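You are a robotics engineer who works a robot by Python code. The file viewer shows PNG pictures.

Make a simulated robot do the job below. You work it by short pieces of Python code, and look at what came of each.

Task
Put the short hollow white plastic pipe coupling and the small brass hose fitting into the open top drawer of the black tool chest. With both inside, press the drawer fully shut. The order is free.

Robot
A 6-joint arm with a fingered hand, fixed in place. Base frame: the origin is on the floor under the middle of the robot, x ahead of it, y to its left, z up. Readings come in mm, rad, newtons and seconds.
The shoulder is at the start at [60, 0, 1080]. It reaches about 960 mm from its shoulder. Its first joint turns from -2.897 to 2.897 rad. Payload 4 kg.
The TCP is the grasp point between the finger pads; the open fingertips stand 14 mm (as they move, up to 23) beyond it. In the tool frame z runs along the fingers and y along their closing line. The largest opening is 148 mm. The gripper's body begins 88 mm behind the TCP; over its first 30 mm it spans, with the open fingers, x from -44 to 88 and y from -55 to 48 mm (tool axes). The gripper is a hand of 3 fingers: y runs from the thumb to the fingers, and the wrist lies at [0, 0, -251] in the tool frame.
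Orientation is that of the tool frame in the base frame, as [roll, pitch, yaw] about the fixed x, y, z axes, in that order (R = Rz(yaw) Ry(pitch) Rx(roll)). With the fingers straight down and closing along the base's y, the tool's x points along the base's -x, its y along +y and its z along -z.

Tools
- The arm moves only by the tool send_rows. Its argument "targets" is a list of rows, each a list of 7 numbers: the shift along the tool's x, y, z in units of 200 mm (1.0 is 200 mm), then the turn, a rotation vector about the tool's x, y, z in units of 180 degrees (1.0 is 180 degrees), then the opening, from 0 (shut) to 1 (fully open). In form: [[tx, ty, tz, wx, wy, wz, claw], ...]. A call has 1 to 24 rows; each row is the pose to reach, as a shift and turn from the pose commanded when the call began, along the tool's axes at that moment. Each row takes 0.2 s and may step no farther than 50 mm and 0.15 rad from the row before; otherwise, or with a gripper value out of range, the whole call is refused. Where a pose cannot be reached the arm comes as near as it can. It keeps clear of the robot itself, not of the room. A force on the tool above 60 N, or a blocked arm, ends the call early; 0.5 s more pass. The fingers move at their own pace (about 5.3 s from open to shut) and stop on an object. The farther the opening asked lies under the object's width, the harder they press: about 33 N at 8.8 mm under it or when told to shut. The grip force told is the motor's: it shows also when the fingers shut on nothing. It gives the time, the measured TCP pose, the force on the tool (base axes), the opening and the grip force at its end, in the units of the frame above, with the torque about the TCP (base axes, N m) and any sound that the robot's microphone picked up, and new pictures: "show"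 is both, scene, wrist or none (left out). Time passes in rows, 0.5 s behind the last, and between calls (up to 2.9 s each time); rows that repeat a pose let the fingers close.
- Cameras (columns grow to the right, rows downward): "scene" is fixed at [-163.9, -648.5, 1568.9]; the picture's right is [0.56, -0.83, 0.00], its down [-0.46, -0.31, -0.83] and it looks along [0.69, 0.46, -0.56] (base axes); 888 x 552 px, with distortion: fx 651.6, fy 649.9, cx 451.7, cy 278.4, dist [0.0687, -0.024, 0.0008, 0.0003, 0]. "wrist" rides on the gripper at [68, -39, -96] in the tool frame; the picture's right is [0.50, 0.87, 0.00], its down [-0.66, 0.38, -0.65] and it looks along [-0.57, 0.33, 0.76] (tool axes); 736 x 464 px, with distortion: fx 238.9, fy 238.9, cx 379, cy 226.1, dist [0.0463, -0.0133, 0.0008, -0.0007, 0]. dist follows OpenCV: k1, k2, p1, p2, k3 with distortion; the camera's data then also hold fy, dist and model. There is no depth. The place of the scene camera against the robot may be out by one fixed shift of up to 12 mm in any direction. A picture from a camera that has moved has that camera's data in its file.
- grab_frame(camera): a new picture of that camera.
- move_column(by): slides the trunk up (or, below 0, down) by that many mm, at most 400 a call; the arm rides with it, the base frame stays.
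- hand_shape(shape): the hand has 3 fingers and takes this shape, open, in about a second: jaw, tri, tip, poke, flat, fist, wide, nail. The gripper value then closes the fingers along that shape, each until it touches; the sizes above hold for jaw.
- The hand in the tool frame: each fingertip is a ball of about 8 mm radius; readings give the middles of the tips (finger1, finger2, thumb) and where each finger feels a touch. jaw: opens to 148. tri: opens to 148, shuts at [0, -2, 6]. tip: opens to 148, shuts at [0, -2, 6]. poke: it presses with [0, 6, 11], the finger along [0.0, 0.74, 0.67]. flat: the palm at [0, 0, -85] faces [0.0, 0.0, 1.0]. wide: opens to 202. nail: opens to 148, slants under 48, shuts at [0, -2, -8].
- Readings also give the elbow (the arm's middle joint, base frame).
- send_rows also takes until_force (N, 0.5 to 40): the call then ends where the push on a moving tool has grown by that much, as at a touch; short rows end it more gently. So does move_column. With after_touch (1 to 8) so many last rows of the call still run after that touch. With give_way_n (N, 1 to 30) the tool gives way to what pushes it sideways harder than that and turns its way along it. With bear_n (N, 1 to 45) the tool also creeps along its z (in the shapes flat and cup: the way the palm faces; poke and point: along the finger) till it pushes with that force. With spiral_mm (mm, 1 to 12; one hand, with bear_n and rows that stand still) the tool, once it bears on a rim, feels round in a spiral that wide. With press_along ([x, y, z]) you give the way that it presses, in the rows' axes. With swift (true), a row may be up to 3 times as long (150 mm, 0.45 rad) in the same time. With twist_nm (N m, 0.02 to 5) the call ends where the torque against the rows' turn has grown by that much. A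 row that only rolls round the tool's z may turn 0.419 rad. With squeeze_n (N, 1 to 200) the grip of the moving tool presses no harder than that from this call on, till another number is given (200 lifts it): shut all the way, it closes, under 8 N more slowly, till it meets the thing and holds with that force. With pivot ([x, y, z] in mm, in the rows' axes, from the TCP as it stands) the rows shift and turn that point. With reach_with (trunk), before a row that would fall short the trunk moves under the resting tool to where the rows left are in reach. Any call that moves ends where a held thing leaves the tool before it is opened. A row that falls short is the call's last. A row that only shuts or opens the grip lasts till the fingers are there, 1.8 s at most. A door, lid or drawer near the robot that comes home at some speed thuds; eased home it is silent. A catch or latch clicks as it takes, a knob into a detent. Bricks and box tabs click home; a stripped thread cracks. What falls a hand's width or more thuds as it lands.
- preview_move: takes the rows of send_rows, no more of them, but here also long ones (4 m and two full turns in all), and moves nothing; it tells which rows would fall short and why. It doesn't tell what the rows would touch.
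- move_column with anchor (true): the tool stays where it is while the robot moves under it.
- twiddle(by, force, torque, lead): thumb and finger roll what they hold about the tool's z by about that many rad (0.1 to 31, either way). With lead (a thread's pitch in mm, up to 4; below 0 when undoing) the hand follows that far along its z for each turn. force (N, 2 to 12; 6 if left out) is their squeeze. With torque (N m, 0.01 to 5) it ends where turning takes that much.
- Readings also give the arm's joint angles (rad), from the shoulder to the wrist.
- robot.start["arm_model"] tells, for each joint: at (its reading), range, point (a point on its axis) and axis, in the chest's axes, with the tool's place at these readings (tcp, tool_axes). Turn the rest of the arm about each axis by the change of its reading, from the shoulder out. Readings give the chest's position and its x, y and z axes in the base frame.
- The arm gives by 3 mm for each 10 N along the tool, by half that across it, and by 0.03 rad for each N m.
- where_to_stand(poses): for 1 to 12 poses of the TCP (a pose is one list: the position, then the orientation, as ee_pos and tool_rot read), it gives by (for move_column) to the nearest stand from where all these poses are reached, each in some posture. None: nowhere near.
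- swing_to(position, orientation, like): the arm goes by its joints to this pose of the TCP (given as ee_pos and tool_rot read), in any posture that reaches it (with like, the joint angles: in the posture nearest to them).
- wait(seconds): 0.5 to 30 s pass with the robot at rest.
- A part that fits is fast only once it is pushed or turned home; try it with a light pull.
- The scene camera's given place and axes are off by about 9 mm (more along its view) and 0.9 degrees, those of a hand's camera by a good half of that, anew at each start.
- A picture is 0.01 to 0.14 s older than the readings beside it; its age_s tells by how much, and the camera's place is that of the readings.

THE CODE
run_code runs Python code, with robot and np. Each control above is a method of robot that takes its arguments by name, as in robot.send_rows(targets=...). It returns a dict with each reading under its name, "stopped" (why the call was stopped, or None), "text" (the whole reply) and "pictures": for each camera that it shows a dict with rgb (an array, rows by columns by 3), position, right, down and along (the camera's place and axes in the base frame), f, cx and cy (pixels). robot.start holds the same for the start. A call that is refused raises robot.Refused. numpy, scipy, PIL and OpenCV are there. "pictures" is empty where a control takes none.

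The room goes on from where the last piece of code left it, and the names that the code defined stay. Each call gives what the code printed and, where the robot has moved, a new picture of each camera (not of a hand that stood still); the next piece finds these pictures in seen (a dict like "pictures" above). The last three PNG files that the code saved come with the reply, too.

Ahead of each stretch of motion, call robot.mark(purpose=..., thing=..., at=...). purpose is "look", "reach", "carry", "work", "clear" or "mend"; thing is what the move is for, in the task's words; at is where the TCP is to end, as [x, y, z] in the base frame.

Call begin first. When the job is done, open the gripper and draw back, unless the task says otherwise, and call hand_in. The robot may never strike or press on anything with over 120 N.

Request:
begin()

```text
The code runs in /workdir/runs/start0.
clock: 0.0
ee_pos: [419.7, -20.8, 1203.9]
tool_rot: [3.141, 0.001, 3.14]
force: [0.0, -0.1, -0.5]
torque: [-0.03, -0.02, -0.02]
finger_gap: 148.0
grip_force: 0.0
shape: jaw
fingertips: [[71.3, 40.8, 5.2], [-70.9, 40.9, 5.5], [-0.3, -81.3, 5.8]]
joint angles: [0.059, 0.023, 0.0, 1.712, -0.511, 1.686, -2.142]
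elbow: [105.0, -3.1, 1471.4]
trunk travel left (down, up): [-511.0, 79.0]
chest position: [0.2, 1.2, 1079.3]
chest axes: [[1.0, 0.0, 0.0], [0.0, 1.0, -0.0004], [0.0, 0.0004, 1.0]]
at 0 s; pictures: scene, wrist
```

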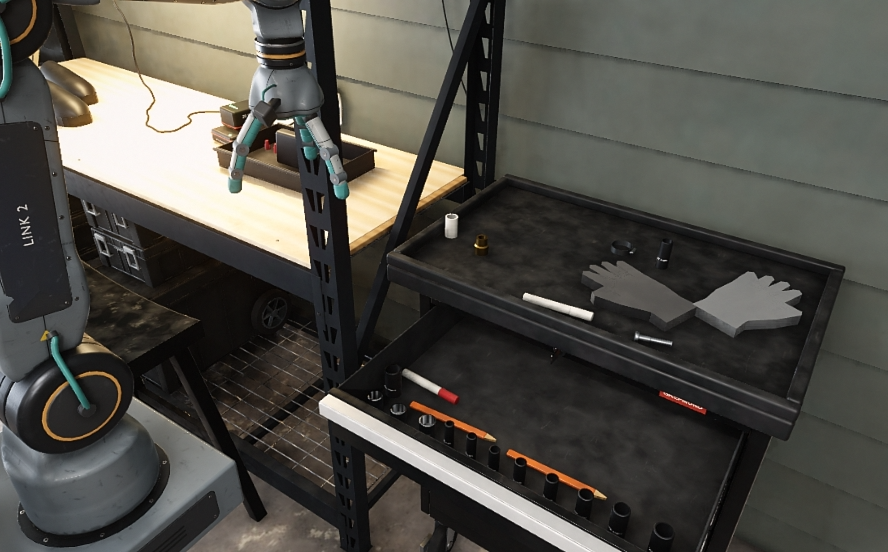

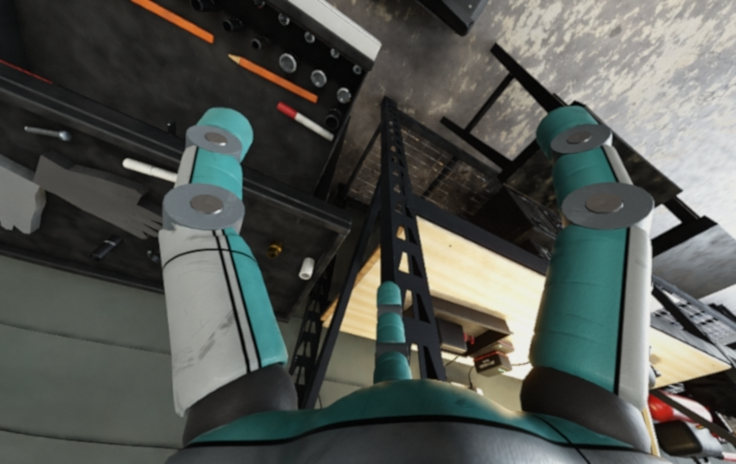

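```python
import cv2, json
from PIL import Image
S=robot.start
print(S.keys())
for k,v in S.items():
    if k!='pictures': print(k, v)
for c,p in S['pictures'].items():
    print(c,{k:v for k,v in p.items() if k!='rgb'})
sc=S['pictures']['scene']; wr=S['pictures']['wrist']
def crop(p,x0,y0,x1,y1,s,name,gam=1.0):
    im=(p['rgb'] if isinstance(p,dict) else p)[y0:y1,x0:x1].astype(np.float32)/255
    im=(np.clip(im**gam,0,1)*255).astype(np.uint8)
    im=cv2.resize(im,None,fx=s,fy=s,interpolation=cv2.INTER_CUBIC)
    Image.fromarray(im).save(name)
crop(sc,380,160,700,360,4,'a.png',0.7)
crop(sc,300,280,888,552,2,'b.png',0.6)
crop(wr,180,160,400,320,5,'c.png',0.7)
```

```text
dict_keys(['stopped', 'text', 'clock', 'ee_pos', 'tool_rot', 'force', 'torque', 'finger_gap', 'grip_force', 'shape', 'fingertips', 'joint angles', 'elbow', 'trunk travel left (down, up)', 'chest position', 'chest axes', 'pictures', 'arm_model'])
stopped None
text clock: 0.0
ee_pos: [419.7, -20.8, 1203.9]
tool_rot: [3.141, 0.001, 3.14]
force: [0.0, -0.1, -0.5]
torque: [-0.03, -0.02, -0.02]
finger_gap: 148.0
grip_force: 0.0
shape: jaw
fingertips: [[71.3, 40.8, 5.2], [-70.9, 40.9, 5.5], [-0.3, -81.3, 5.8]]
joint angles: [0.059, 0.023, 0.0, 1.712, -0.511, 1.686, -2.142]
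elbow: [105.0, -3.1, 1471.4]
trunk travel left (down, up): [-511.0, 79.0]
chest position: [0.2, 1.2, 1079.3]
chest axes: [[1.0, 0.0, 0.0], [0.0, 1.0, -0.0004], [0.0, 0.0004, 1.0]]
clock 0.0
ee_pos [419.7, -20.8, 1203.9]
tool_rot [3.141, 0.001, 3.14]
force [0.0, -0.1, -0.5]
torque [-0.03, -0.02, -0.02]
finger_gap 148.0
grip_force 0.0
shape jaw
fingertips [[71.3, 40.8, 5.2], [-70.9, 40.9, 5.5], [-0.3, -81.3, 5.8]]
joint angles [0.059, 0.023, 0.0, 1.712, -0.511, 1.686, -2.142]
elbow [105.0, -3.1, 1471.4]
trunk travel left (down, up) [-511.0, 79.0]
chest position [0.2, 1.2, 1079.3]
chest axes [[1.0, 0.0, 0.0], [0.0, 1.0, -0.0004], [0.0, 0.0004, 1.0]]
arm_model {'at': [0.05864, 0.02269, 0.0, 1.71199, -0.51173, 1.68686, -2.14134], 'range': [[-2.86234, 2.86234], [-1.46608, 2.05949], [0.0, 0.0], [0.03491, 2.56563], [-2.86234, 2.86234], [-2.86234, 2.86234], [-3.00197, 3.00197]], 'point': [[60.0, -0.3, -165.5], [60.0, -0.4, 0.5], [62.7, -0.6, 118.1], [106.4, -3.3, 391.7], [210.8, -9.4, 412.5], [419.7, -21.7, 377.9], [419.7, -21.6, 307.9]], 'axis': [[0.0, 0.0004, -1.0], [0.0587, 0.9983, 0.0004], [0.0, 0.0, 0.0], [0.0587, 0.9983, 0.0004], [0.9849, -0.0578, -0.1633], [0.4678, 0.729, -0.4997], [0.0001, 0.0005, -1.0]], 'slides': [False, False, False, False, False, False, False], 'tcp': [419.7, -21.5, 127.2], 'tool_axes': [[-1.0, 0.0002, -0.0001], [0.0002, 1.0, 0.0005], [0.0001, 0.0005, -1.0]]}
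scene {'position': array([-163.9, -648.5, 1568.9]), 'right': array([ 0.5578, -0.83  ,  0.    ]), 'down': array([-0.4623, -0.3107, -0.8305]), 'along': array([ 0.6893,  0.4633, -0.557 ]), 'f': 651.6, 'cx': 451.7, 'cy': 278.4, 'fy': 649.9, 'dist': array([ 0.0687, -0.024 ,  0.0008,  0.0003,  0.    ]), 'model': 'radial', 'age_s': 0.093}
wrist {'position': array([ 352.7,  -58.9, 1302.4]), 'right': array([-0.5003,  0.8659, -0.0009]), 'down': array([0.6548, 0.379 , 0.6538]), 'along': array([ 0.5665,  0.3265, -0.7566]), 'f': 238.9, 'cx': 379.0, 'cy': 226.1, 'fy': 238.9, 'dist': array([ 0.0463, -0.0133,  0.0008, -0.0007,  0.    ]), 'model': 'radial', 'age_s': 0.045}
at 0 s; pictures: a.png, b.png, c.png
```

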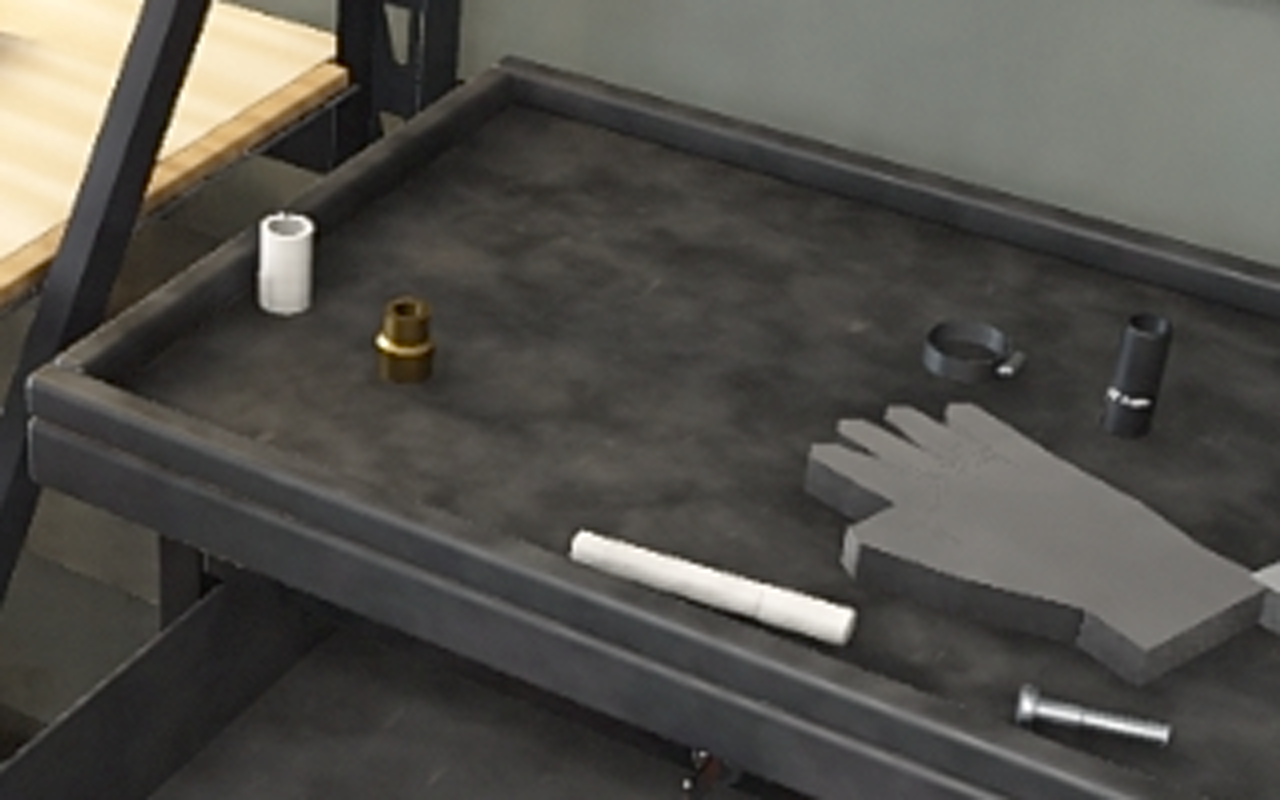

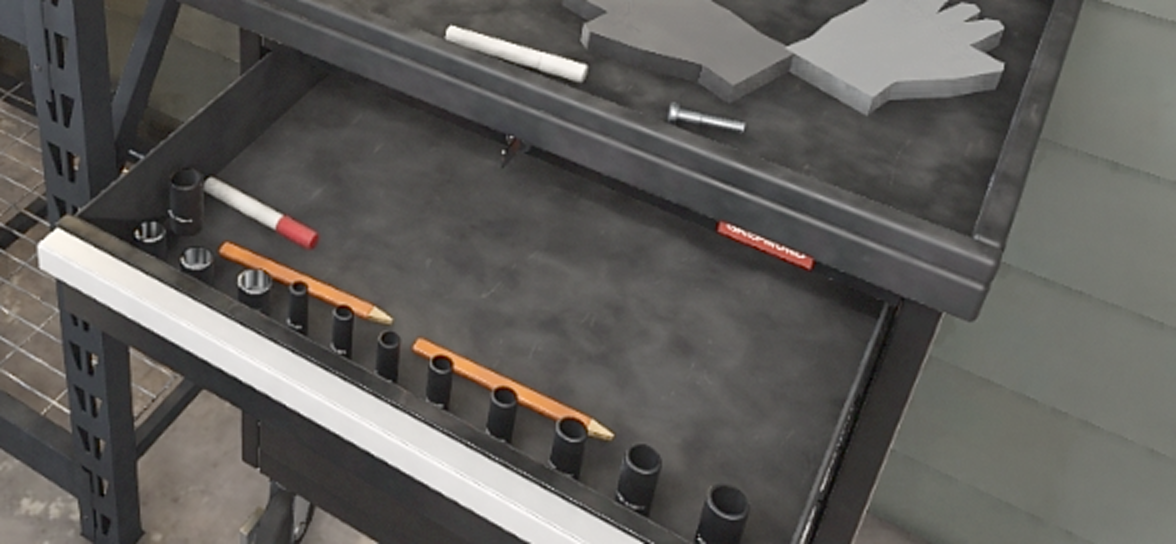

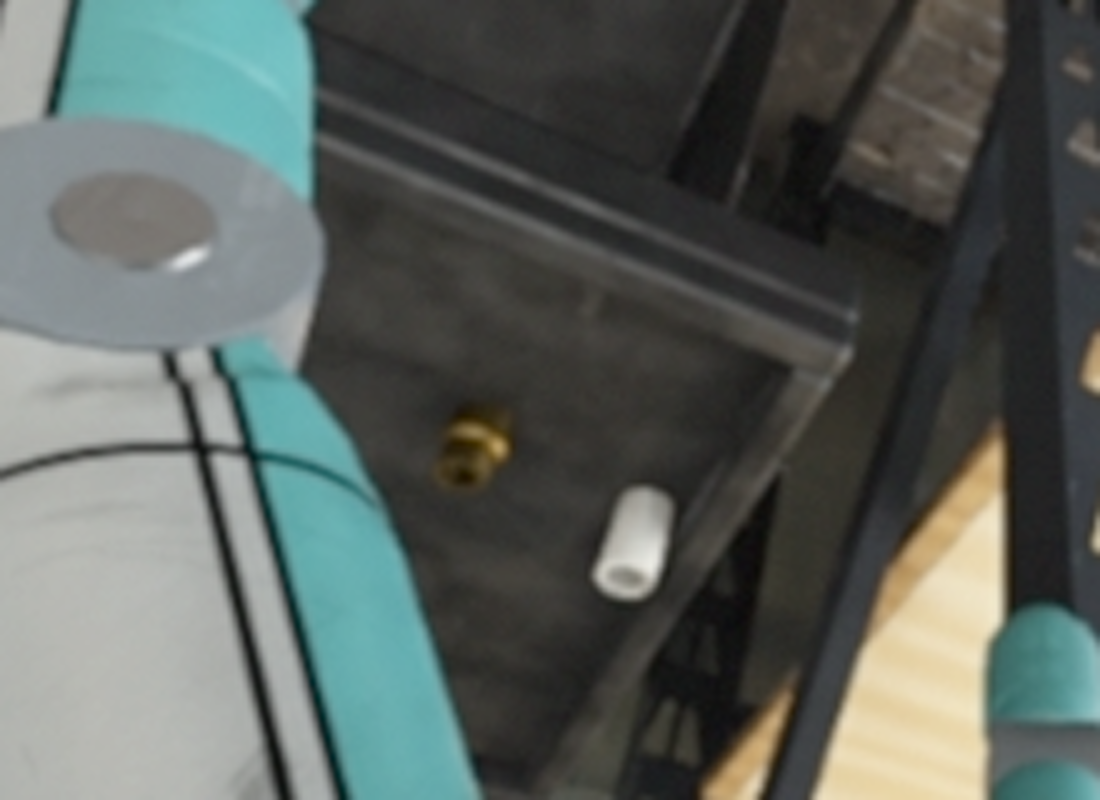

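```python
from scipy.spatial.transform import Rotation as Rot
from scipy.optimize import least_squares
def KD(p):
    return np.array([[p['f'],0,p['cx']],[0,p.get('fy',p['f']),p['cy']],[0,0,1.]]), np.array(p.get('dist',np.zeros(5)),float)
def CR(p):
    M=np.array([p['right'],p['down'],p['along']],float)
    u,s,vt=np.linalg.svd(M); return u@vt
def ray(p,u,v):
    K,D=KD(p)
    x=cv2.undistortPointsIter(np.array([[[u,v]]],float),K,D,None,None,(3,100,1e-9))[0,0]
    d=CR(p).T@np.array([x[0],x[1],1.]); return np.array(p['position'],float), d/np.linalg.norm(d)
def proj(p,X):
    K,D=KD(p); X=np.atleast_2d(np.array(X,float))
    Xc=(X-np.array(p['position']))@CR(p).T
    return cv2.projectPoints(Xc,np.zeros(3),np.zeros(3),K,D)[0][:,0,:]
def tri(obs):
    A=np.zeros((3,3));b=np.zeros(3);rs=[]
    for p,u,v in obs:
        o,d=ray(p,u,v);M=np.eye(3)-np.outer(d,d);A+=M;b+=M@o;rs.append((o,M))
    X=np.linalg.solve(A,b)
    return X,[round(float(np.linalg.norm(M@(X-o))),1) for o,M in rs]
def onz(p,u,v,z):
    o,d=ray(p,u,v); return o+d*(z-o[2])/d[2]
def uc(x0,y0,s,u,v): return (x0+(u+.5)/s-.5, y0+(v+.5)/s-.5)
np.set_printoptions(precision=1,suppress=True)
A=lambda u,v:uc(380,160,4,u,v); B=lambda u,v:uc(300,280,2,u,v); C=lambda u,v:uc(180,160,5,u,v)
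pairs={'coup top':(A(287,226),C(625,575)),'brass top':(A(407,308),C(462,470)),'corner':(A(30,380),C(853,350)),'inner corner':(A(72,372),C(793,365)),
'chalk end':(A(577,545),None)}
for k,(a,b) in pairs.items():
    if b: print(k,tri([(sc,*a),(wr,*b)]))
crop(wr,180,0,420,180,5,'a.png',0.6)
crop(sc,300,340,520,480,6,'b.png',0.6)
crop(wr,0,0,260,300,4,'c.png',0.6)
```

```text
coup top (array([841.3,  21.2, 929.3]), [12.6, 12.6])
brass top (array([821.5, -65. , 916.7]), [12.1, 12.1])
corner (array([688.2,  68.7, 892.5]), [11.4, 11.4])
inner corner (array([695.5,  45.7, 904.4]), [14.1, 14.1])
at 0 s; pictures: a.png, b.png, c.png
```

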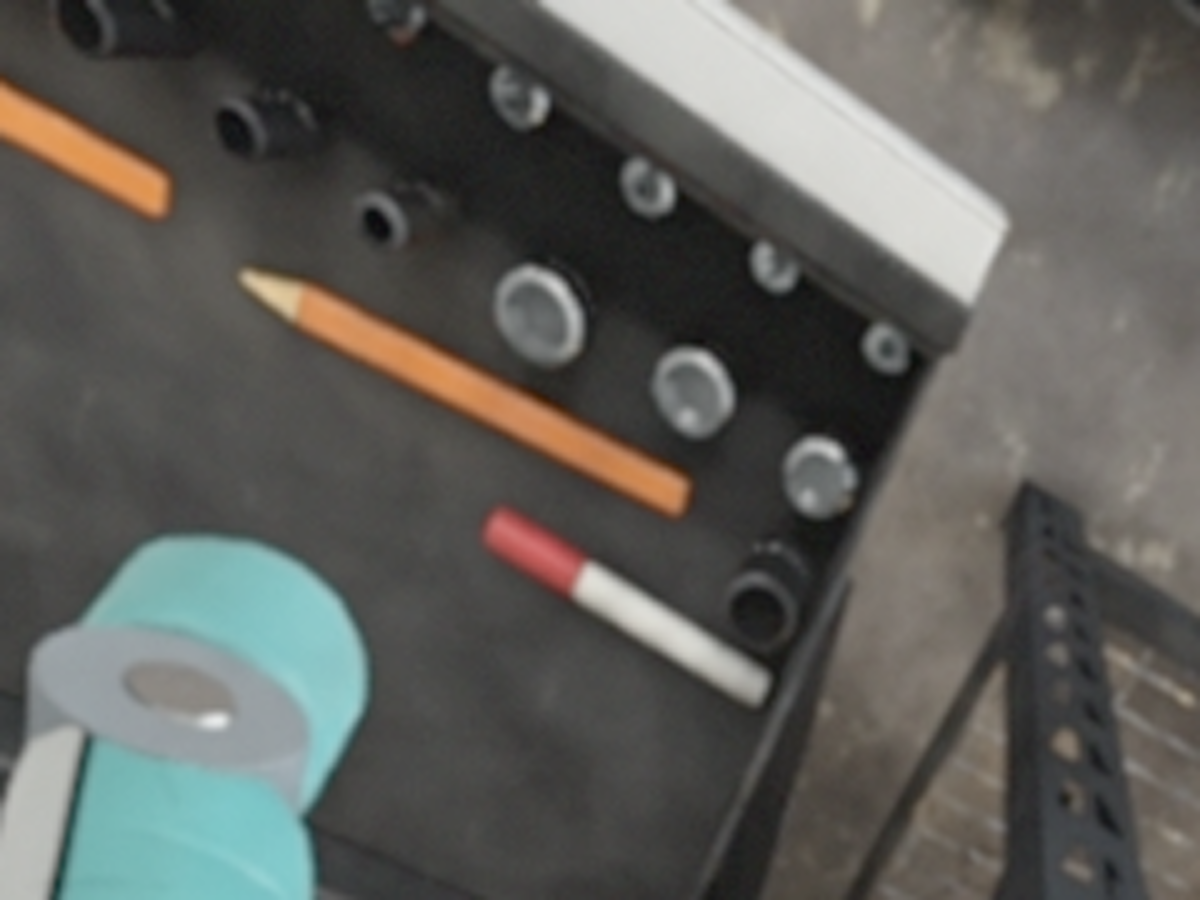

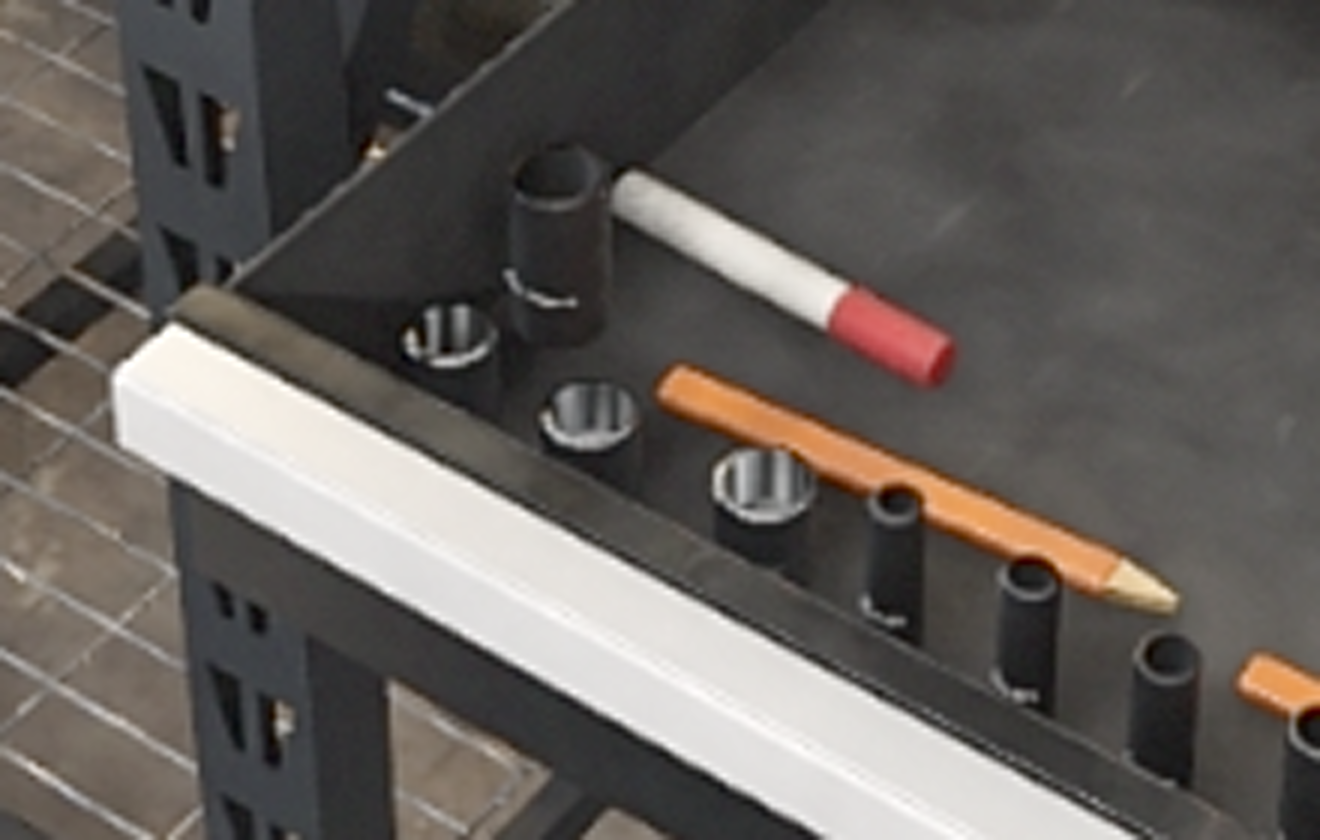

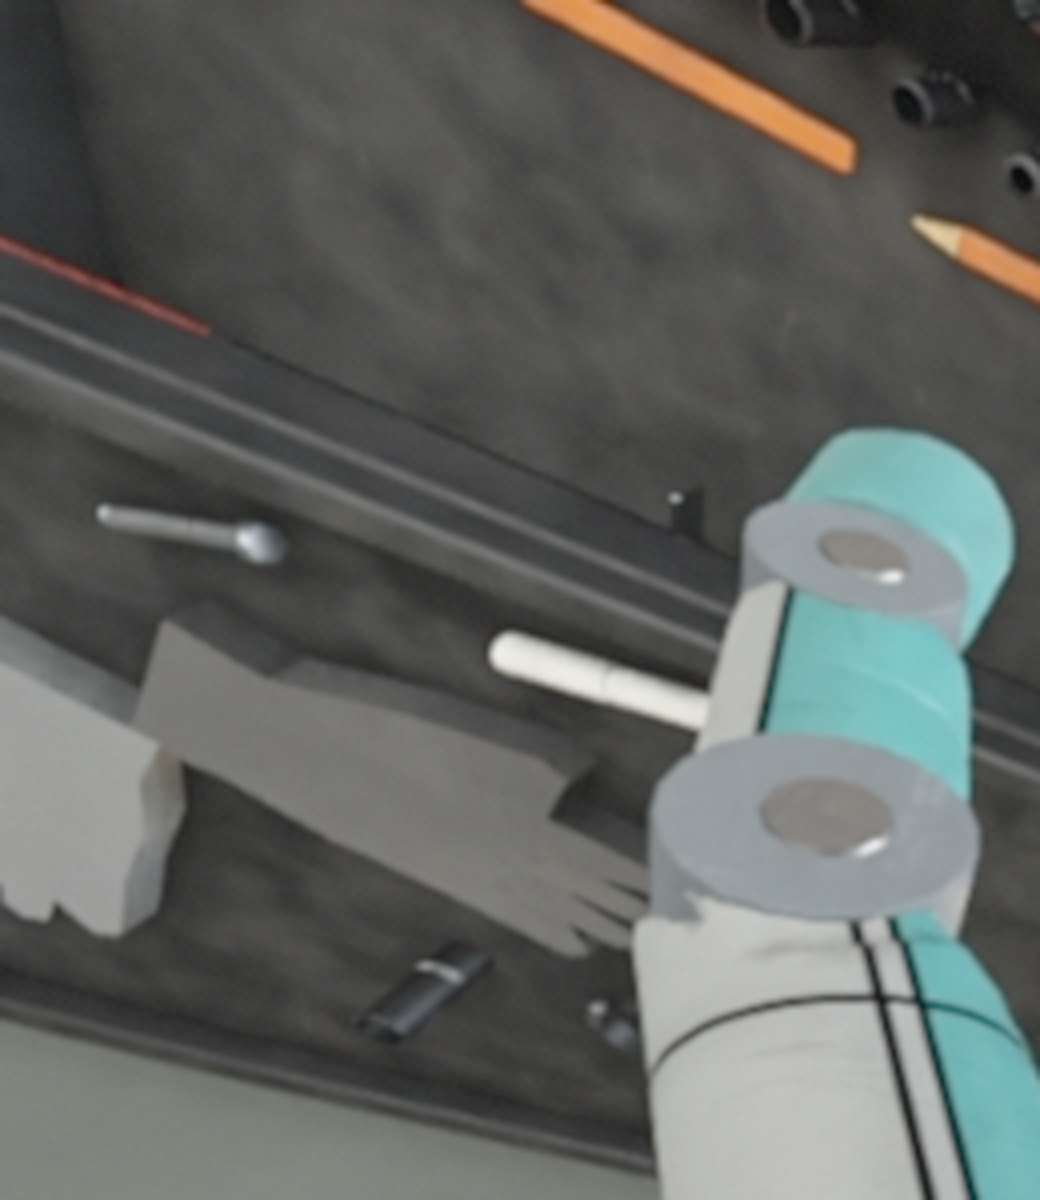

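```python
def RT(r): return Rot.from_euler('xyz',r['tool_rot']).as_matrix(), np.array(r['ee_pos'],float)
R0,P0=RT(S)
tips=np.array(S['fingertips'])@R0.T+P0
print(tips); print(proj(sc,tips)); print(proj(wr,tips))
def cropm(p,x0,y0,x1,y1,s,name,pts,gam=1.0,r=4):
    im=p['rgb'][y0:y1,x0:x1].astype(np.float32)/255
    im=(np.clip(im**gam,0,1)*255).astype(np.uint8)
    im=cv2.resize(im,None,fx=s,fy=s,interpolation=cv2.INTER_CUBIC)
    for u,v in pts:
        cv2.circle(im,(int(round((u-x0+.5)*s-.5)),int(round((v-y0+.5)*s-.5))),r,(255,0,0),1)
    Image.fromarray(im).save(name)
cropm(sc,200,60,380,220,6,'a.png',proj(sc,tips))
cropm(wr,100,60,700,464,2,'b.png',proj(wr,tips))
crop(sc,560,220,860,430,4,'c.png',0.6)
```

```text
[[ 348.5   20.1 1198.7]
 [ 490.7   20.  1198.5]
 [ 419.9 -102.1 1198.1]]
[[248.4 175.2]
 [323.3 141.6]
 [354.8 178.9]]
[[548.2 128.8]
 [378.2 294.9]
 [210.3 129.7]]
at 0 s; pictures: a.png, b.png, c.png
```

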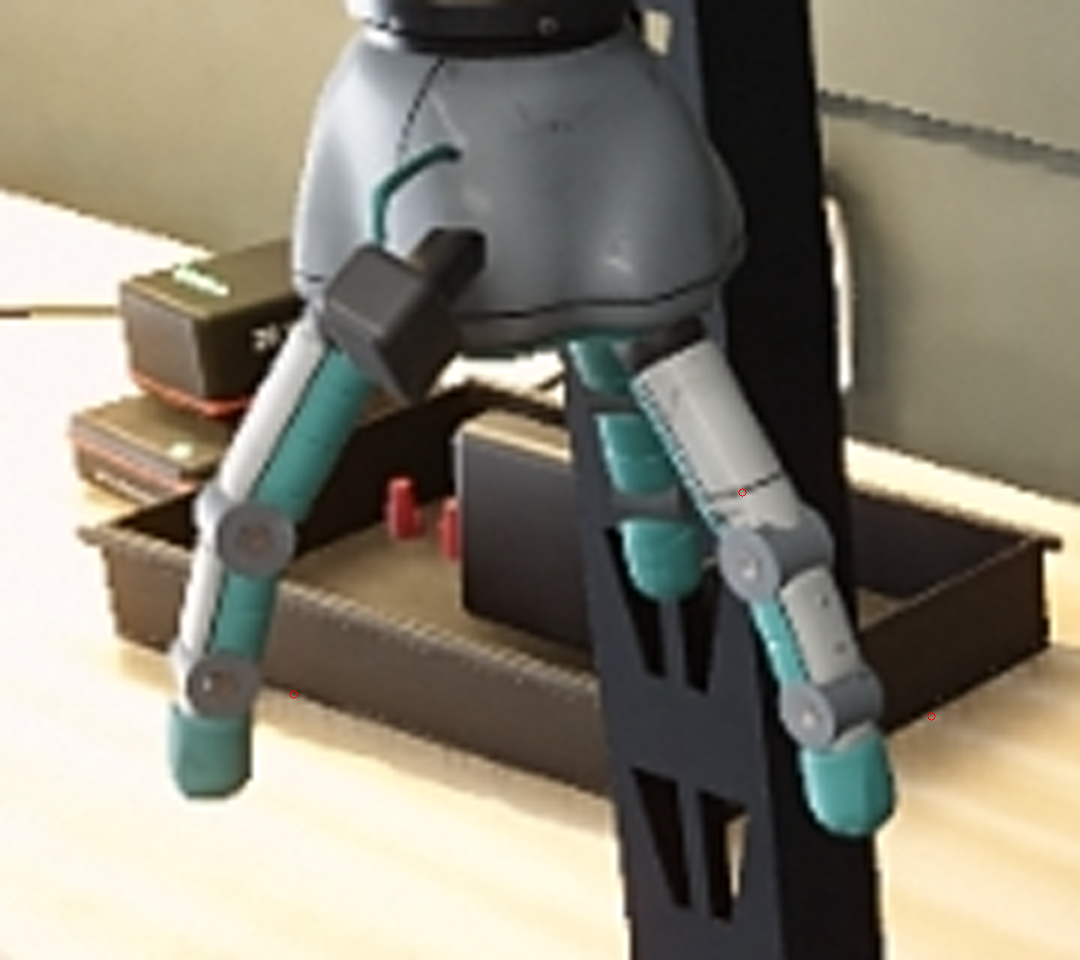

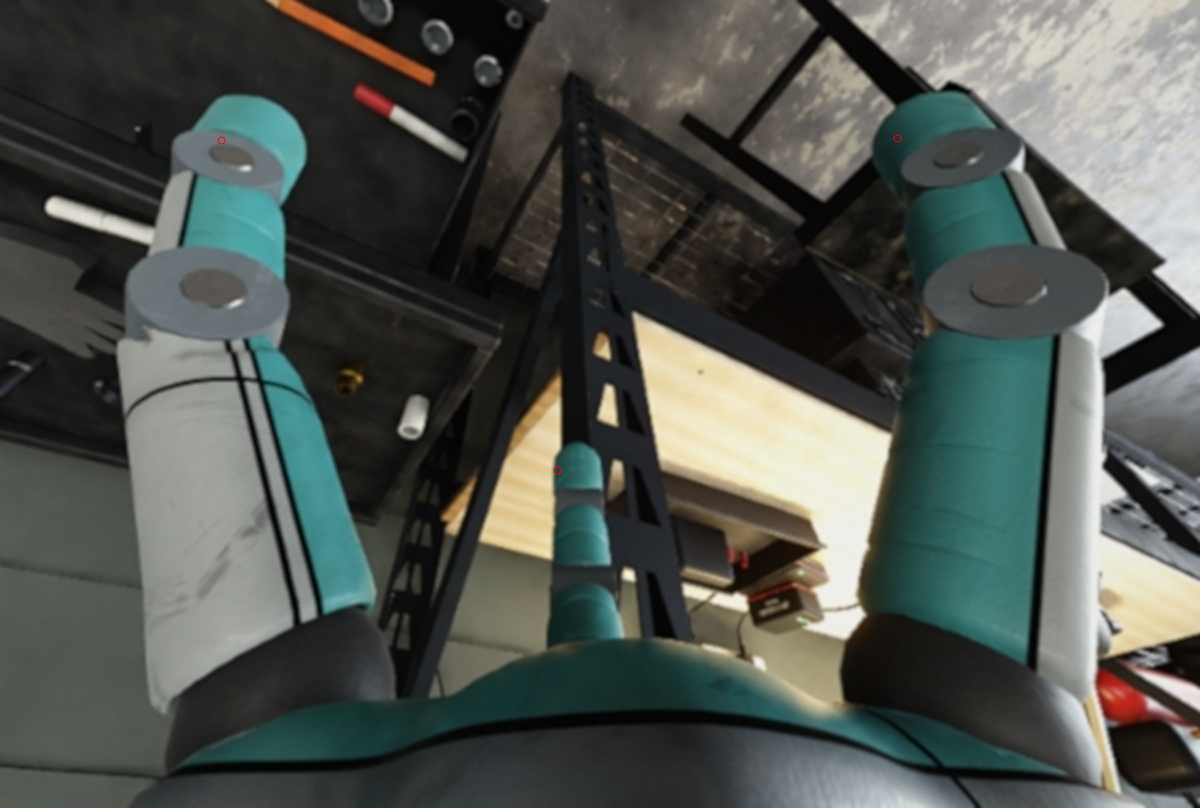

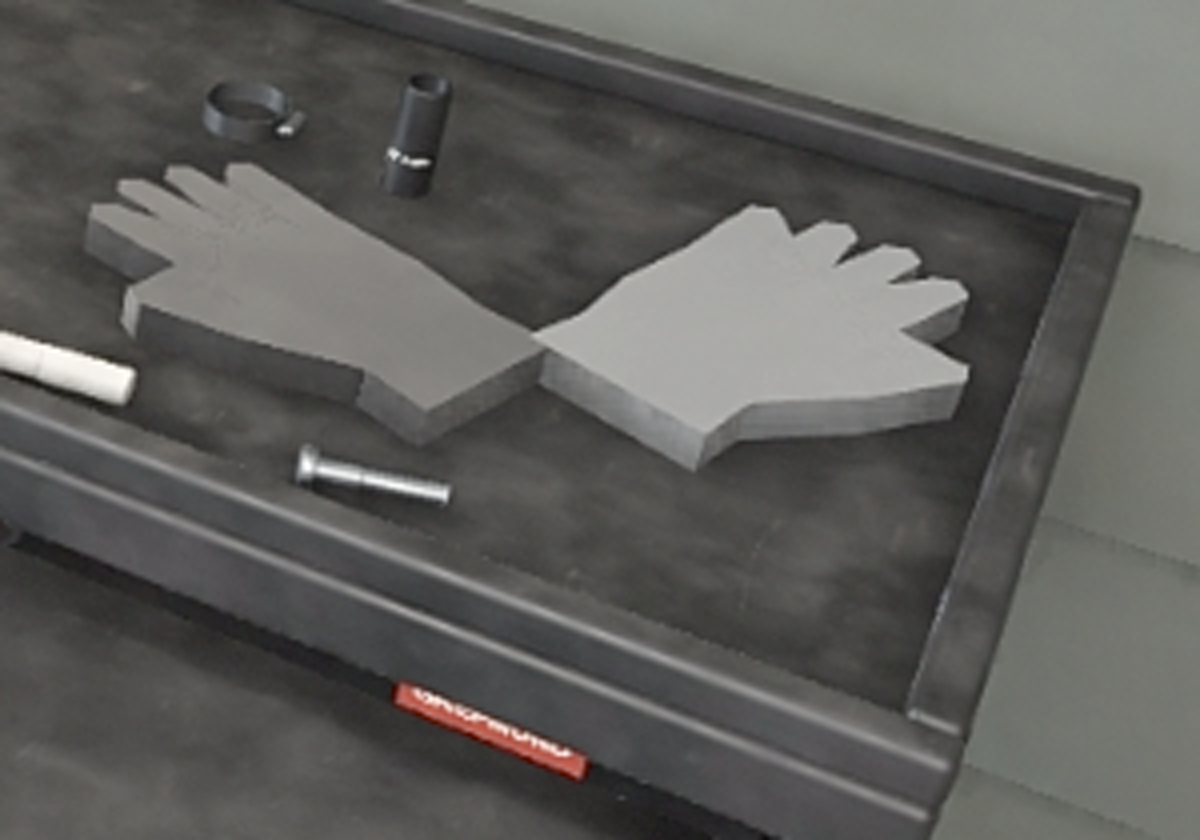

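```python
W1=lambda u,v:uc(180,0,5,u,v); S1=lambda u,v:uc(300,340,6,u,v); W2=lambda u,v:uc(0,0,4,u,v); S2=lambda u,v:uc(560,220,4,u,v)
S3=lambda u,v:uc(200,60,6,u,v); W3=lambda u,v:uc(100,60,2,u,v)
views={'s':('s',sc),'w0':('w',wr)}
pts={
'coup_top':{'s':A(287,226),'w0':C(625,575)},
'brass_top':{'s':A(407,308),'w0':C(462,470)},
'corner':{'s':A(30,380),'w0':C(853,350)},
'icorner':{'s':A(72,372),'w0':C(793,365)},
'sock1':{'s':S1(450,335),'w0':W1(820,478)},
'sock2':{'s':S1(588,414),'w0':W1(693,392)},
'sock3':{'s':S1(763,484),'w0':W1(540,315)},
'bs1':{'s':S1(895,503),'w0':W1(380,222)},
'bs2':{'s':S1(1030,577),'w0':W1(238,127)},
'bs3':{'s':S1(1167,657),'w0':W1(85,17)},
'bsbig':{'s':S1(560,176),'w0':W1(760,610)},
'pen_tip':{'s':S1(1178,603),'w0':W1(240,274)},
'pen_end':{'s':S1(668,383),'w0':W1(686,499)},
'pen2_end':{'s':S1(1248,671),'w0':W1(166,198)},
'mark_mid':{'s':S1(843,312),'w0':W1(578,578)},
'mark_red':{'s':S1(940,362),'w0':W1(493,526)},
'handle_b':{'s':S1(172,323),'w0':W1(970,305)},
'handle_f':{'s':S1(113,374),'w0':W1(1005,230)},
'bolt_head':{'s':S2(307,466),'w0':W2(262,543)},
'bolt_end':{'s':S2(449,493),'w0':W2(100,514)},
'chalk_end':{'s':S2(130,386),'w0':W2(497,650)},
'chalk_mid':{'s':S2(42,361),'w0':W2(608,682)},
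'glove_c':{'s':S2(428,411),'w0':W2(165,620)},
'glove_n':{'s':S2(176,264),'w0':W2(552,817)},
'tsock':{'s':S2(429,84),'w0':W2(377,1028)},
'label':{'s':S2(397,697),'w0':W2(208,329)},
}
known=[('s',tips[0],S3(210,757),1.0),('s',tips[1],S3(663,563),1.0),('s',tips[2],S3(848,793),1.0),
       ('w0',tips[0],W3(930,140),2.5),('w0',tips[1],W3(578,465),1.0),('w0',tips[2],W3(249,143),2.5)]
def corr(p,e):
    q=dict(p); M=CR(p); M2=Rot.from_rotvec(e[3:]).as_matrix()@M
    q['position']=np.array(p['position'])+M.T@e[:3]; q['right'],q['down'],q['along']=M2; return q
samez=[('bs1','bs2','bs3'),('handle_b','handle_f'),('pen_end','pen2_end'),('corner','icorner')]
def ba(verbose=True):
    names=list(pts)
    X0=np.array([tri([(views[v][1],*uv) for v,uv in pts[n].items()])[0] for n in names])
    wv=[v for v in views if views[v][0]=='w']
    def f(x):
        E={'s':x[:6],'w':x[6:12]}; X=x[12:12+3*len(names)].reshape(-1,3); ex=x[12+3*len(names):].reshape(-1,6)
        cams={v:corr(p,E[t]+(ex[wv.index(v)] if t=='w' else 0)) for v,(t,p) in views.items()}
        r=[]
        for v in views:
            ii=[i for i,n in enumerate(names) if v in pts[n]]
            if ii: r+=list(((proj(cams[v],X[ii])-np.array([pts[names[i]][v] for i in ii]))/0.6).ravel())
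        for v,P,uv,s in known: r+=list((proj(cams[v],P)[0]-uv)/s)
        r+=list(x[:3]/np.array([8,8,10]))+list(x[3:6]/0.011)+list(x[6:9]/3.5)+list(x[9:12]/0.006)
        r+=list((ex/np.array([.7,.7,.7,.002,.002,.002])).ravel())
        for g in samez:
            for n in g[1:]: r.append((X[names.index(n),2]-X[names.index(g[0]),2])/3)
        return np.array(r)
    s=least_squares(f,np.r_[np.zeros(12),X0.ravel(),np.zeros(6*len(wv))],loss='soft_l1',f_scale=2,x_scale='jac')
    E={'s':s.x[:6],'w':s.x[6:12]}; X=dict(zip(names,s.x[12:12+3*len(names)].reshape(-1,3)))
    sd=np.sqrt(np.diag(np.linalg.inv(s.jac.T@s.jac)))
    ex=s.x[12+3*len(names):].reshape(-1,6)
    cams={v:corr(p,E[t]+(ex[wv.index(v)] if t=='w' else 0)) for v,(t,p) in views.items()}
    if verbose:
        print('cost',s.cost)
        for k in E: print(k,E[k][:3],np.round(E[k][3:]*1000,1))
        for i,n in enumerate(names): print(n,X[n],sd[12+3*i:15+3*i],[round(float(np.linalg.norm(proj(cams[v],X[n])[0]-uv)),1) for v,uv in pts[n].items()])
        for v,P,uv,_ in known: print(v,proj(cams[v],P)[0]-uv)
    return E,X,cams
E,X,cams=ba()
```

```text
cost 15.674782626648838
s [ 5.3 -9.6 -3.2] [ -9.2 -16.6   9.8]
w [-6.4 -0.5 -0.7] [ 7.1  1.6 -4.4]
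coup_top [871.4  15.8 930.3] [9.1 3.8 6.6] [0.1, 0.1]
brass_top [847.  -73.4 920.1] [7.6 2.9 5.9] [0.5, 0.5]
corner [699.3  55.8 906.5] [6.1 3.7 6.1] [0.7, 0.8]
icorner [715.   38.  909.5] [6.3 3.6 6. ] [0.8, 0.9]
sock1 [501.3 -65.4 747.6] [3.3 2.6 6.1] [0.1, 0.1]
sock2 [ 498.3 -120.6  748.2] [3.2 2.5 6. ] [0.2, 0.2]
sock3 [ 504.1 -179.4  748.1] [3.3 2.6 6. ] [0.0, 0.0]
bs1 [ 498.7 -228.6  773.7] [3.1 2.7 5.6] [0.1, 0.1]
bs2 [ 496.8 -273.9  773.4] [3.2 2.9 5.6] [0.0, 0.0]
bs3 [ 492.8 -319.   773.6] [3.2 3.1 5.6] [0.3, 0.3]
bsbig [553.  -67.6 774.2] [3.7 2.6 6.1] [0.3, 0.4]
pen_tip [ 557.7 -289.1  718.7] [4.  3.2 6.6] [0.2, 0.3]
pen_end [ 546.6 -113.   717.2] [3.8 2.8 6.6] [0.1, 0.1]
pen2_end [ 548.  -317.2  716.6] [3.9 3.4 6.6] [0.1, 0.1]
mark_mid [ 599.2 -143.3  722.8] [4.4 2.8 6.9] [0.3, 0.4]
mark_red [ 596.4 -181.4  724.3] [4.3 2.8 6.8] [0.2, 0.3]
handle_b [412.2 -42.3 809.7] [2.3 2.3 4.9] [0.1, 0.1]
handle_f [389.1 -41.9 808.9] [2.3 2.3 4.8] [0.1, 0.1]
bolt_head [ 753.6 -440.1  889.6] [5.5 4.1 5.4] [0.0, 0.0]
bolt_end [ 770.2 -495.3  889.9] [5.8 4.6 5.6] [0.3, 0.3]
chalk_end [ 758.3 -357.6  894.6] [5.4 3.5 5.2] [0.4, 0.4]
chalk_mid [ 754.  -317.4  893.6] [5.3 3.2 5.2] [0.2, 0.2]
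glove_c [ 805.  -472.8  901.3] [6.1 4.5 5.5] [0.1, 0.1]
glove_n [ 850.2 -339.6  900.6] [6.6 3.6 5.6] [0.3, 0.3]
tsock [1009.1 -398.4  942.7] [8.7 4.4 5.8] [0.0, 0.0]
label [ 715.6 -504.1  819.7] [5.5 4.8 6.2] [0.5, 0.5]
s [-0.3  0.5]
s [ 0.2 -0.5]
s [ 0.1 -0.4]
w0 [-0.6 -2.6]
w0 [-1.1  0.9]
w0 [ 3.  -0.9]
at 0 s; pictures: none, as the robot has not moved
```

```python
cs=cams['s']; cw=cams['w0']
for n,uv,z in [('FL',A(30,380),907),('BL',A(505,58),907),('BR',S2(1140,188),907),('FR',S2(955,765),907),('iFL',A(72,372),907),('iBL',A(512,76),907),
 ('h1',S1(113,374),809),('h2',S1(960,838),809),('h3',B(545,541),809),('hb',B(615,543),809),('dr in',S1(228,290),809),('dr R',B(812,530),809),('dr R2',B(888,305),809),('dr L2',B(275,50),809),
 ('coup base',A(286,302),882),('brass base',A(405,369),882)]:
    print(n,onz(cs,*uv,z))
for n,w in [('coup_top',54/4),('brass_top',46/4),('brass_top',58/4)]:
    d=(X[n]-cs['position'])@cs['along']; print(n,w*d/651)
crop(sc,280,0,540,420,3,'a.png',0.55)
crop(wr,260,80,480,420,3,'b.png',0.55)
crop(sc,430,200,510,270,14,'c.png',0.8)
```

```text
FL [699.2  54.  907. ]
BL [1172.8   52.   907. ]
BR [1169.4 -695.8  907. ]
FR [ 696.4 -694.9  907. ]
iFL [717.2  41.7 907. ]
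iBL [1152.    35.3  907. ]
h1 [388.8 -42.  809. ]
h2 [ 387. -321.  809.]
h3 [ 374.8 -504.2  809. ]
hb [ 399.6 -542.4  809. ]
dr in [431.6 -45.5 809. ]
dr R [ 483.1 -645.3  809. ]
dr R2 [ 720.4 -639.8  809. ]
dr L2 [728.1 -47.1 809. ]
coup base [874.8  17.6 882. ]
brass base [851.5 -71.9 882. ]
coup_top 28.65318556458631
brass_top 23.49148768631176
brass_top 29.619701865349615
at 0 s; pictures: a.png, b.png, c.png
```

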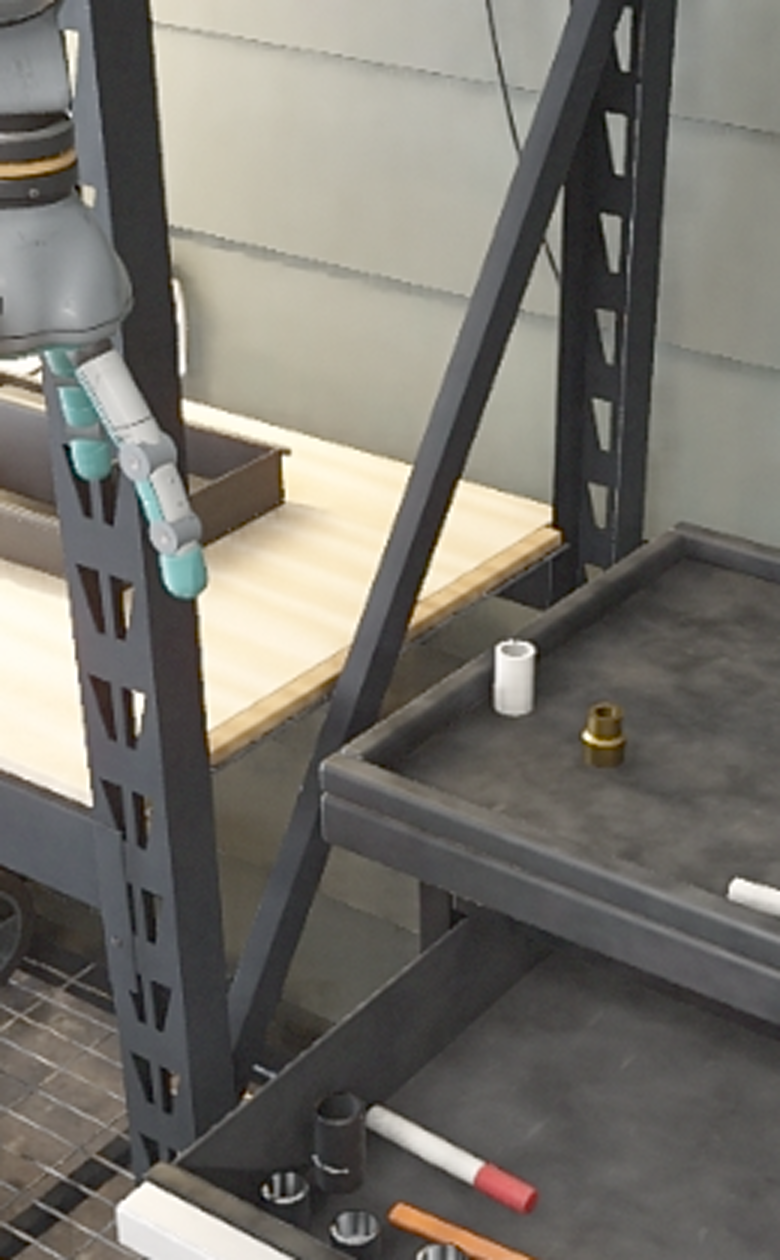

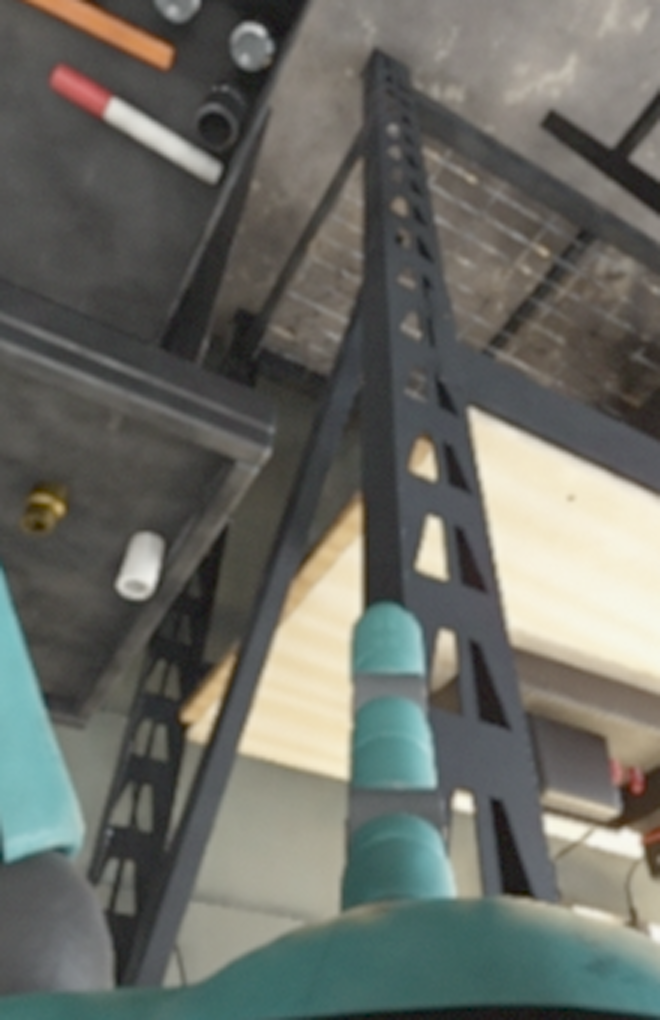

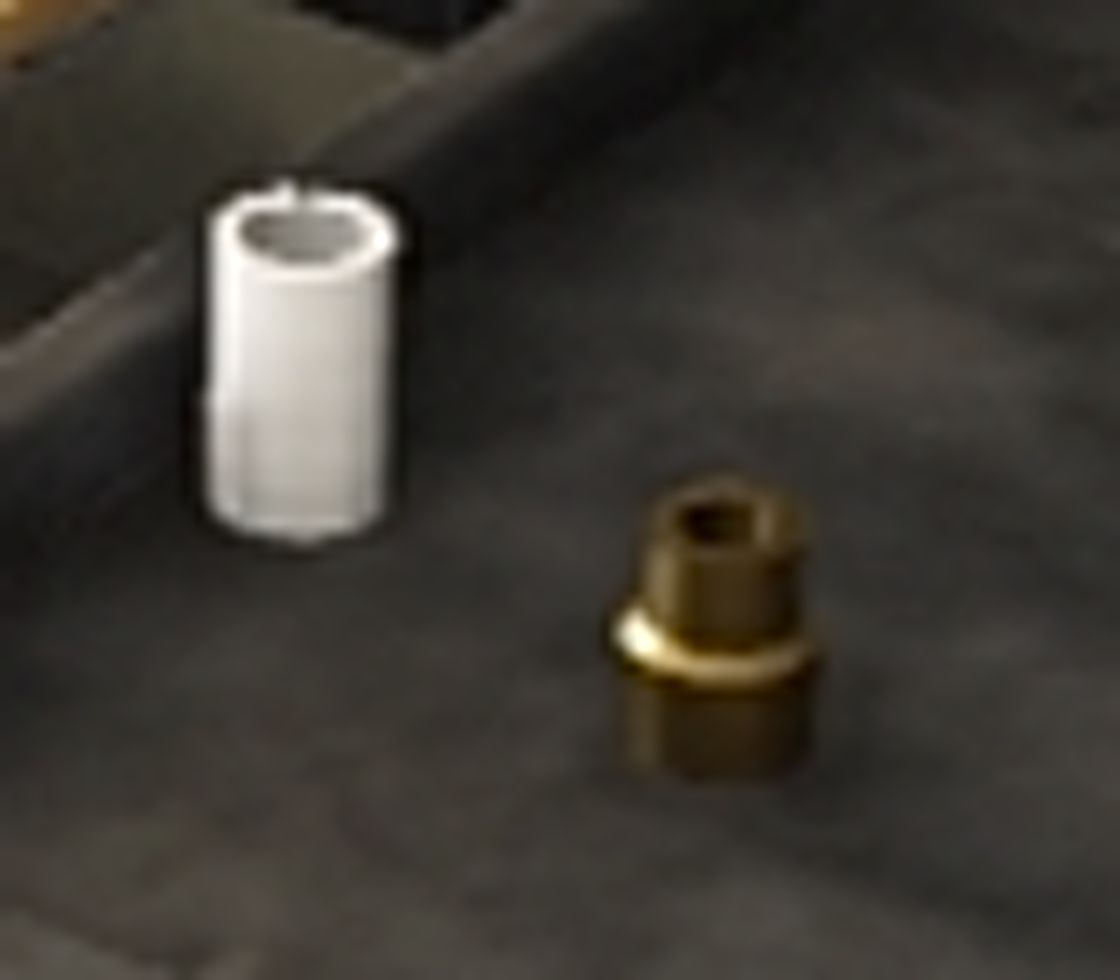

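```python
S4=lambda u,v:uc(280,0,3,u,v); W4=lambda u,v:uc(260,80,3,u,v)
def plane(p,a,b):
    o,d1=ray(p,*a);_,d2=ray(p,*b);n=np.cross(d1,d2);return n/np.linalg.norm(n),o
def line_at(pl1,pl2,z):
    return np.linalg.solve(np.array([pl1[0],pl2[0],[0,0,1]]),[pl1[0]@pl1[1],pl2[0]@pl2[1],z])
for z in (800,1000,1200): print('post edge',line_at(plane(cs,S4(100,100),S4(185,1050)),plane(cw,W4(385,300),W4(403,600)),z))
for z in (800,1000,1200): print('brace',line_at(plane(cs,S4(600,20),S4(345,740)),plane(cw,W4(300,470),W4(140,960)),z))
print('key',tri([(cs,*B(503,152)),(cw,*W2(676,497))]))
Rdown=np.array([[-1,0,0],[0,1,0],[0,0,-1.]])
def ori(tilt,head,spin):
    # tilt forward (deg) toward heading (deg); spin about vertical before tilting
    return Rot.from_euler('z',head,degrees=True).as_matrix()@Rot.from_euler('y',-tilt,degrees=True).as_matrix()@Rot.from_euler('z',spin,degrees=True).as_matrix()@Rdown
def eul(R): return list(Rot.from_matrix(R).as_euler('xyz'))
def rows_from(ref,poses):
    R,P=ref; out=[]
    for p,Rr,g in poses:
        out.append([*map(float,R.T@(np.array(p)-P)/200),*map(float,Rot.from_matrix(R.T@Rr).as_rotvec()/np.pi),float(np.clip(g/148,0,1))])
    return out
print(np.array(S['fingertips'])@ori(0,0,30).T)
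for name,P,head in [('brass',[849,-73,908],-5),('coup',[873,16,917],1)]:
    for t in (20,23,26,29,32,35):
        r=robot.preview_move(targets=rows_from((R0,P0),[(P,ori(t,head,30),60)]))
        print(name,t,r['text'])
```

```text
post edge [586.9  91.2 800. ]
post edge [ 595.8   97.7 1000. ]
post edge [ 604.8  104.1 1200. ]
brace [758.9 114.9 800. ]
brace [ 915.3  120.5 1000. ]
brace [1071.6  126.2 1200. ]
key (array([ 682.4, -321.4,  838.5]), [0.4, 0.4])
[[-82.1  -0.3  -5.2]
 [ 41.   70.9  -5.5]
 [ 40.9 -70.3  -5.8]]
brass 20 every row is in reach
fingertips at the last pose, as now bent (base frame): [[774.0, -66.0, 876.0], [895.0, -6.0, 918.0], [883.0, -147.0, 918.0]]
brass 23 every row is in reach
fingertips at the last pose, as now bent (base frame): [[776.0, -67.0, 873.0], [895.0, -5.0, 920.0], [883.0, -147.0, 920.0]]
brass 26 every row is in reach
fingertips at the last pose, as now bent (base frame): [[778.0, -67.0, 869.0], [894.0, -5.0, 923.0], [882.0, -147.0, 923.0]]
brass 29 every row is in reach
fingertips at the last pose, as now bent (base frame): [[780.0, -67.0, 865.0], [894.0, -5.0, 925.0], [881.0, -147.0, 925.0]]
brass 32 every row is in reach
fingertips at the last pose, as now bent (base frame): [[783.0, -67.0, 862.0], [893.0, -5.0, 927.0], [881.0, -147.0, 927.0]]
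brass 35 every row is in reach
fingertips at the last pose, as now bent (base frame): [[785.0, -67.0, 858.0], [892.0, -5.0, 929.0], [880.0, -147.0, 929.0]]
coup 20 would fall short: row 1 (row 1: the arm is stretched; short by 36.0 mm and 0.035 rad; no clear posture reaches the last pose from here; it does with the tool turned by [0.262, -0.454, 0.087] rad about the base axes; with reach_with the robot looks for a place from which the rows are in reach)
fingertips at the last pose, as now bent (base frame): [[798.0, 15.0, 885.0], [912.0, 88.0, 927.0], [915.0, -54.0, 927.0]]
coup 23 would fall short: row 1 (row 1: the arm is stretched; short by 14.0 mm and 0.017 rad; no clear posture reaches the last pose from here; it does with the tool turned by [0.244, -0.454, 0.105] rad about the base axes; with reach_with the robot looks for a place from which the rows are in reach)
fingertips at the last pose, as now bent (base frame): [[800.0, 15.0, 881.0], [912.0, 88.0, 929.0], [914.0, -54.0, 929.0]]
coup 26 every row is in reach
fingertips at the last pose, as now bent (base frame): [[802.0, 15.0, 878.0], [911.0, 88.0, 931.0], [914.0, -54.0, 931.0]]
coup 29 every row is in reach
fingertips at the last pose, as now bent (base frame): [[804.0, 15.0, 874.0], [910.0, 88.0, 933.0], [913.0, -54.0, 934.0]]
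coup 32 every row is in reach
fingertips at the last pose, as now bent (base frame): [[806.0, 15.0, 870.0], [909.0, 88.0, 935.0], [912.0, -54.0, 936.0]]
coup 35 every row is in reach
fingertips at the last pose, as now bent (base frame): [[809.0, 15.0, 867.0], [908.0, 88.0, 937.0], [911.0, -54.0, 938.0]]
at 0 s; pictures: scene, wrist
```

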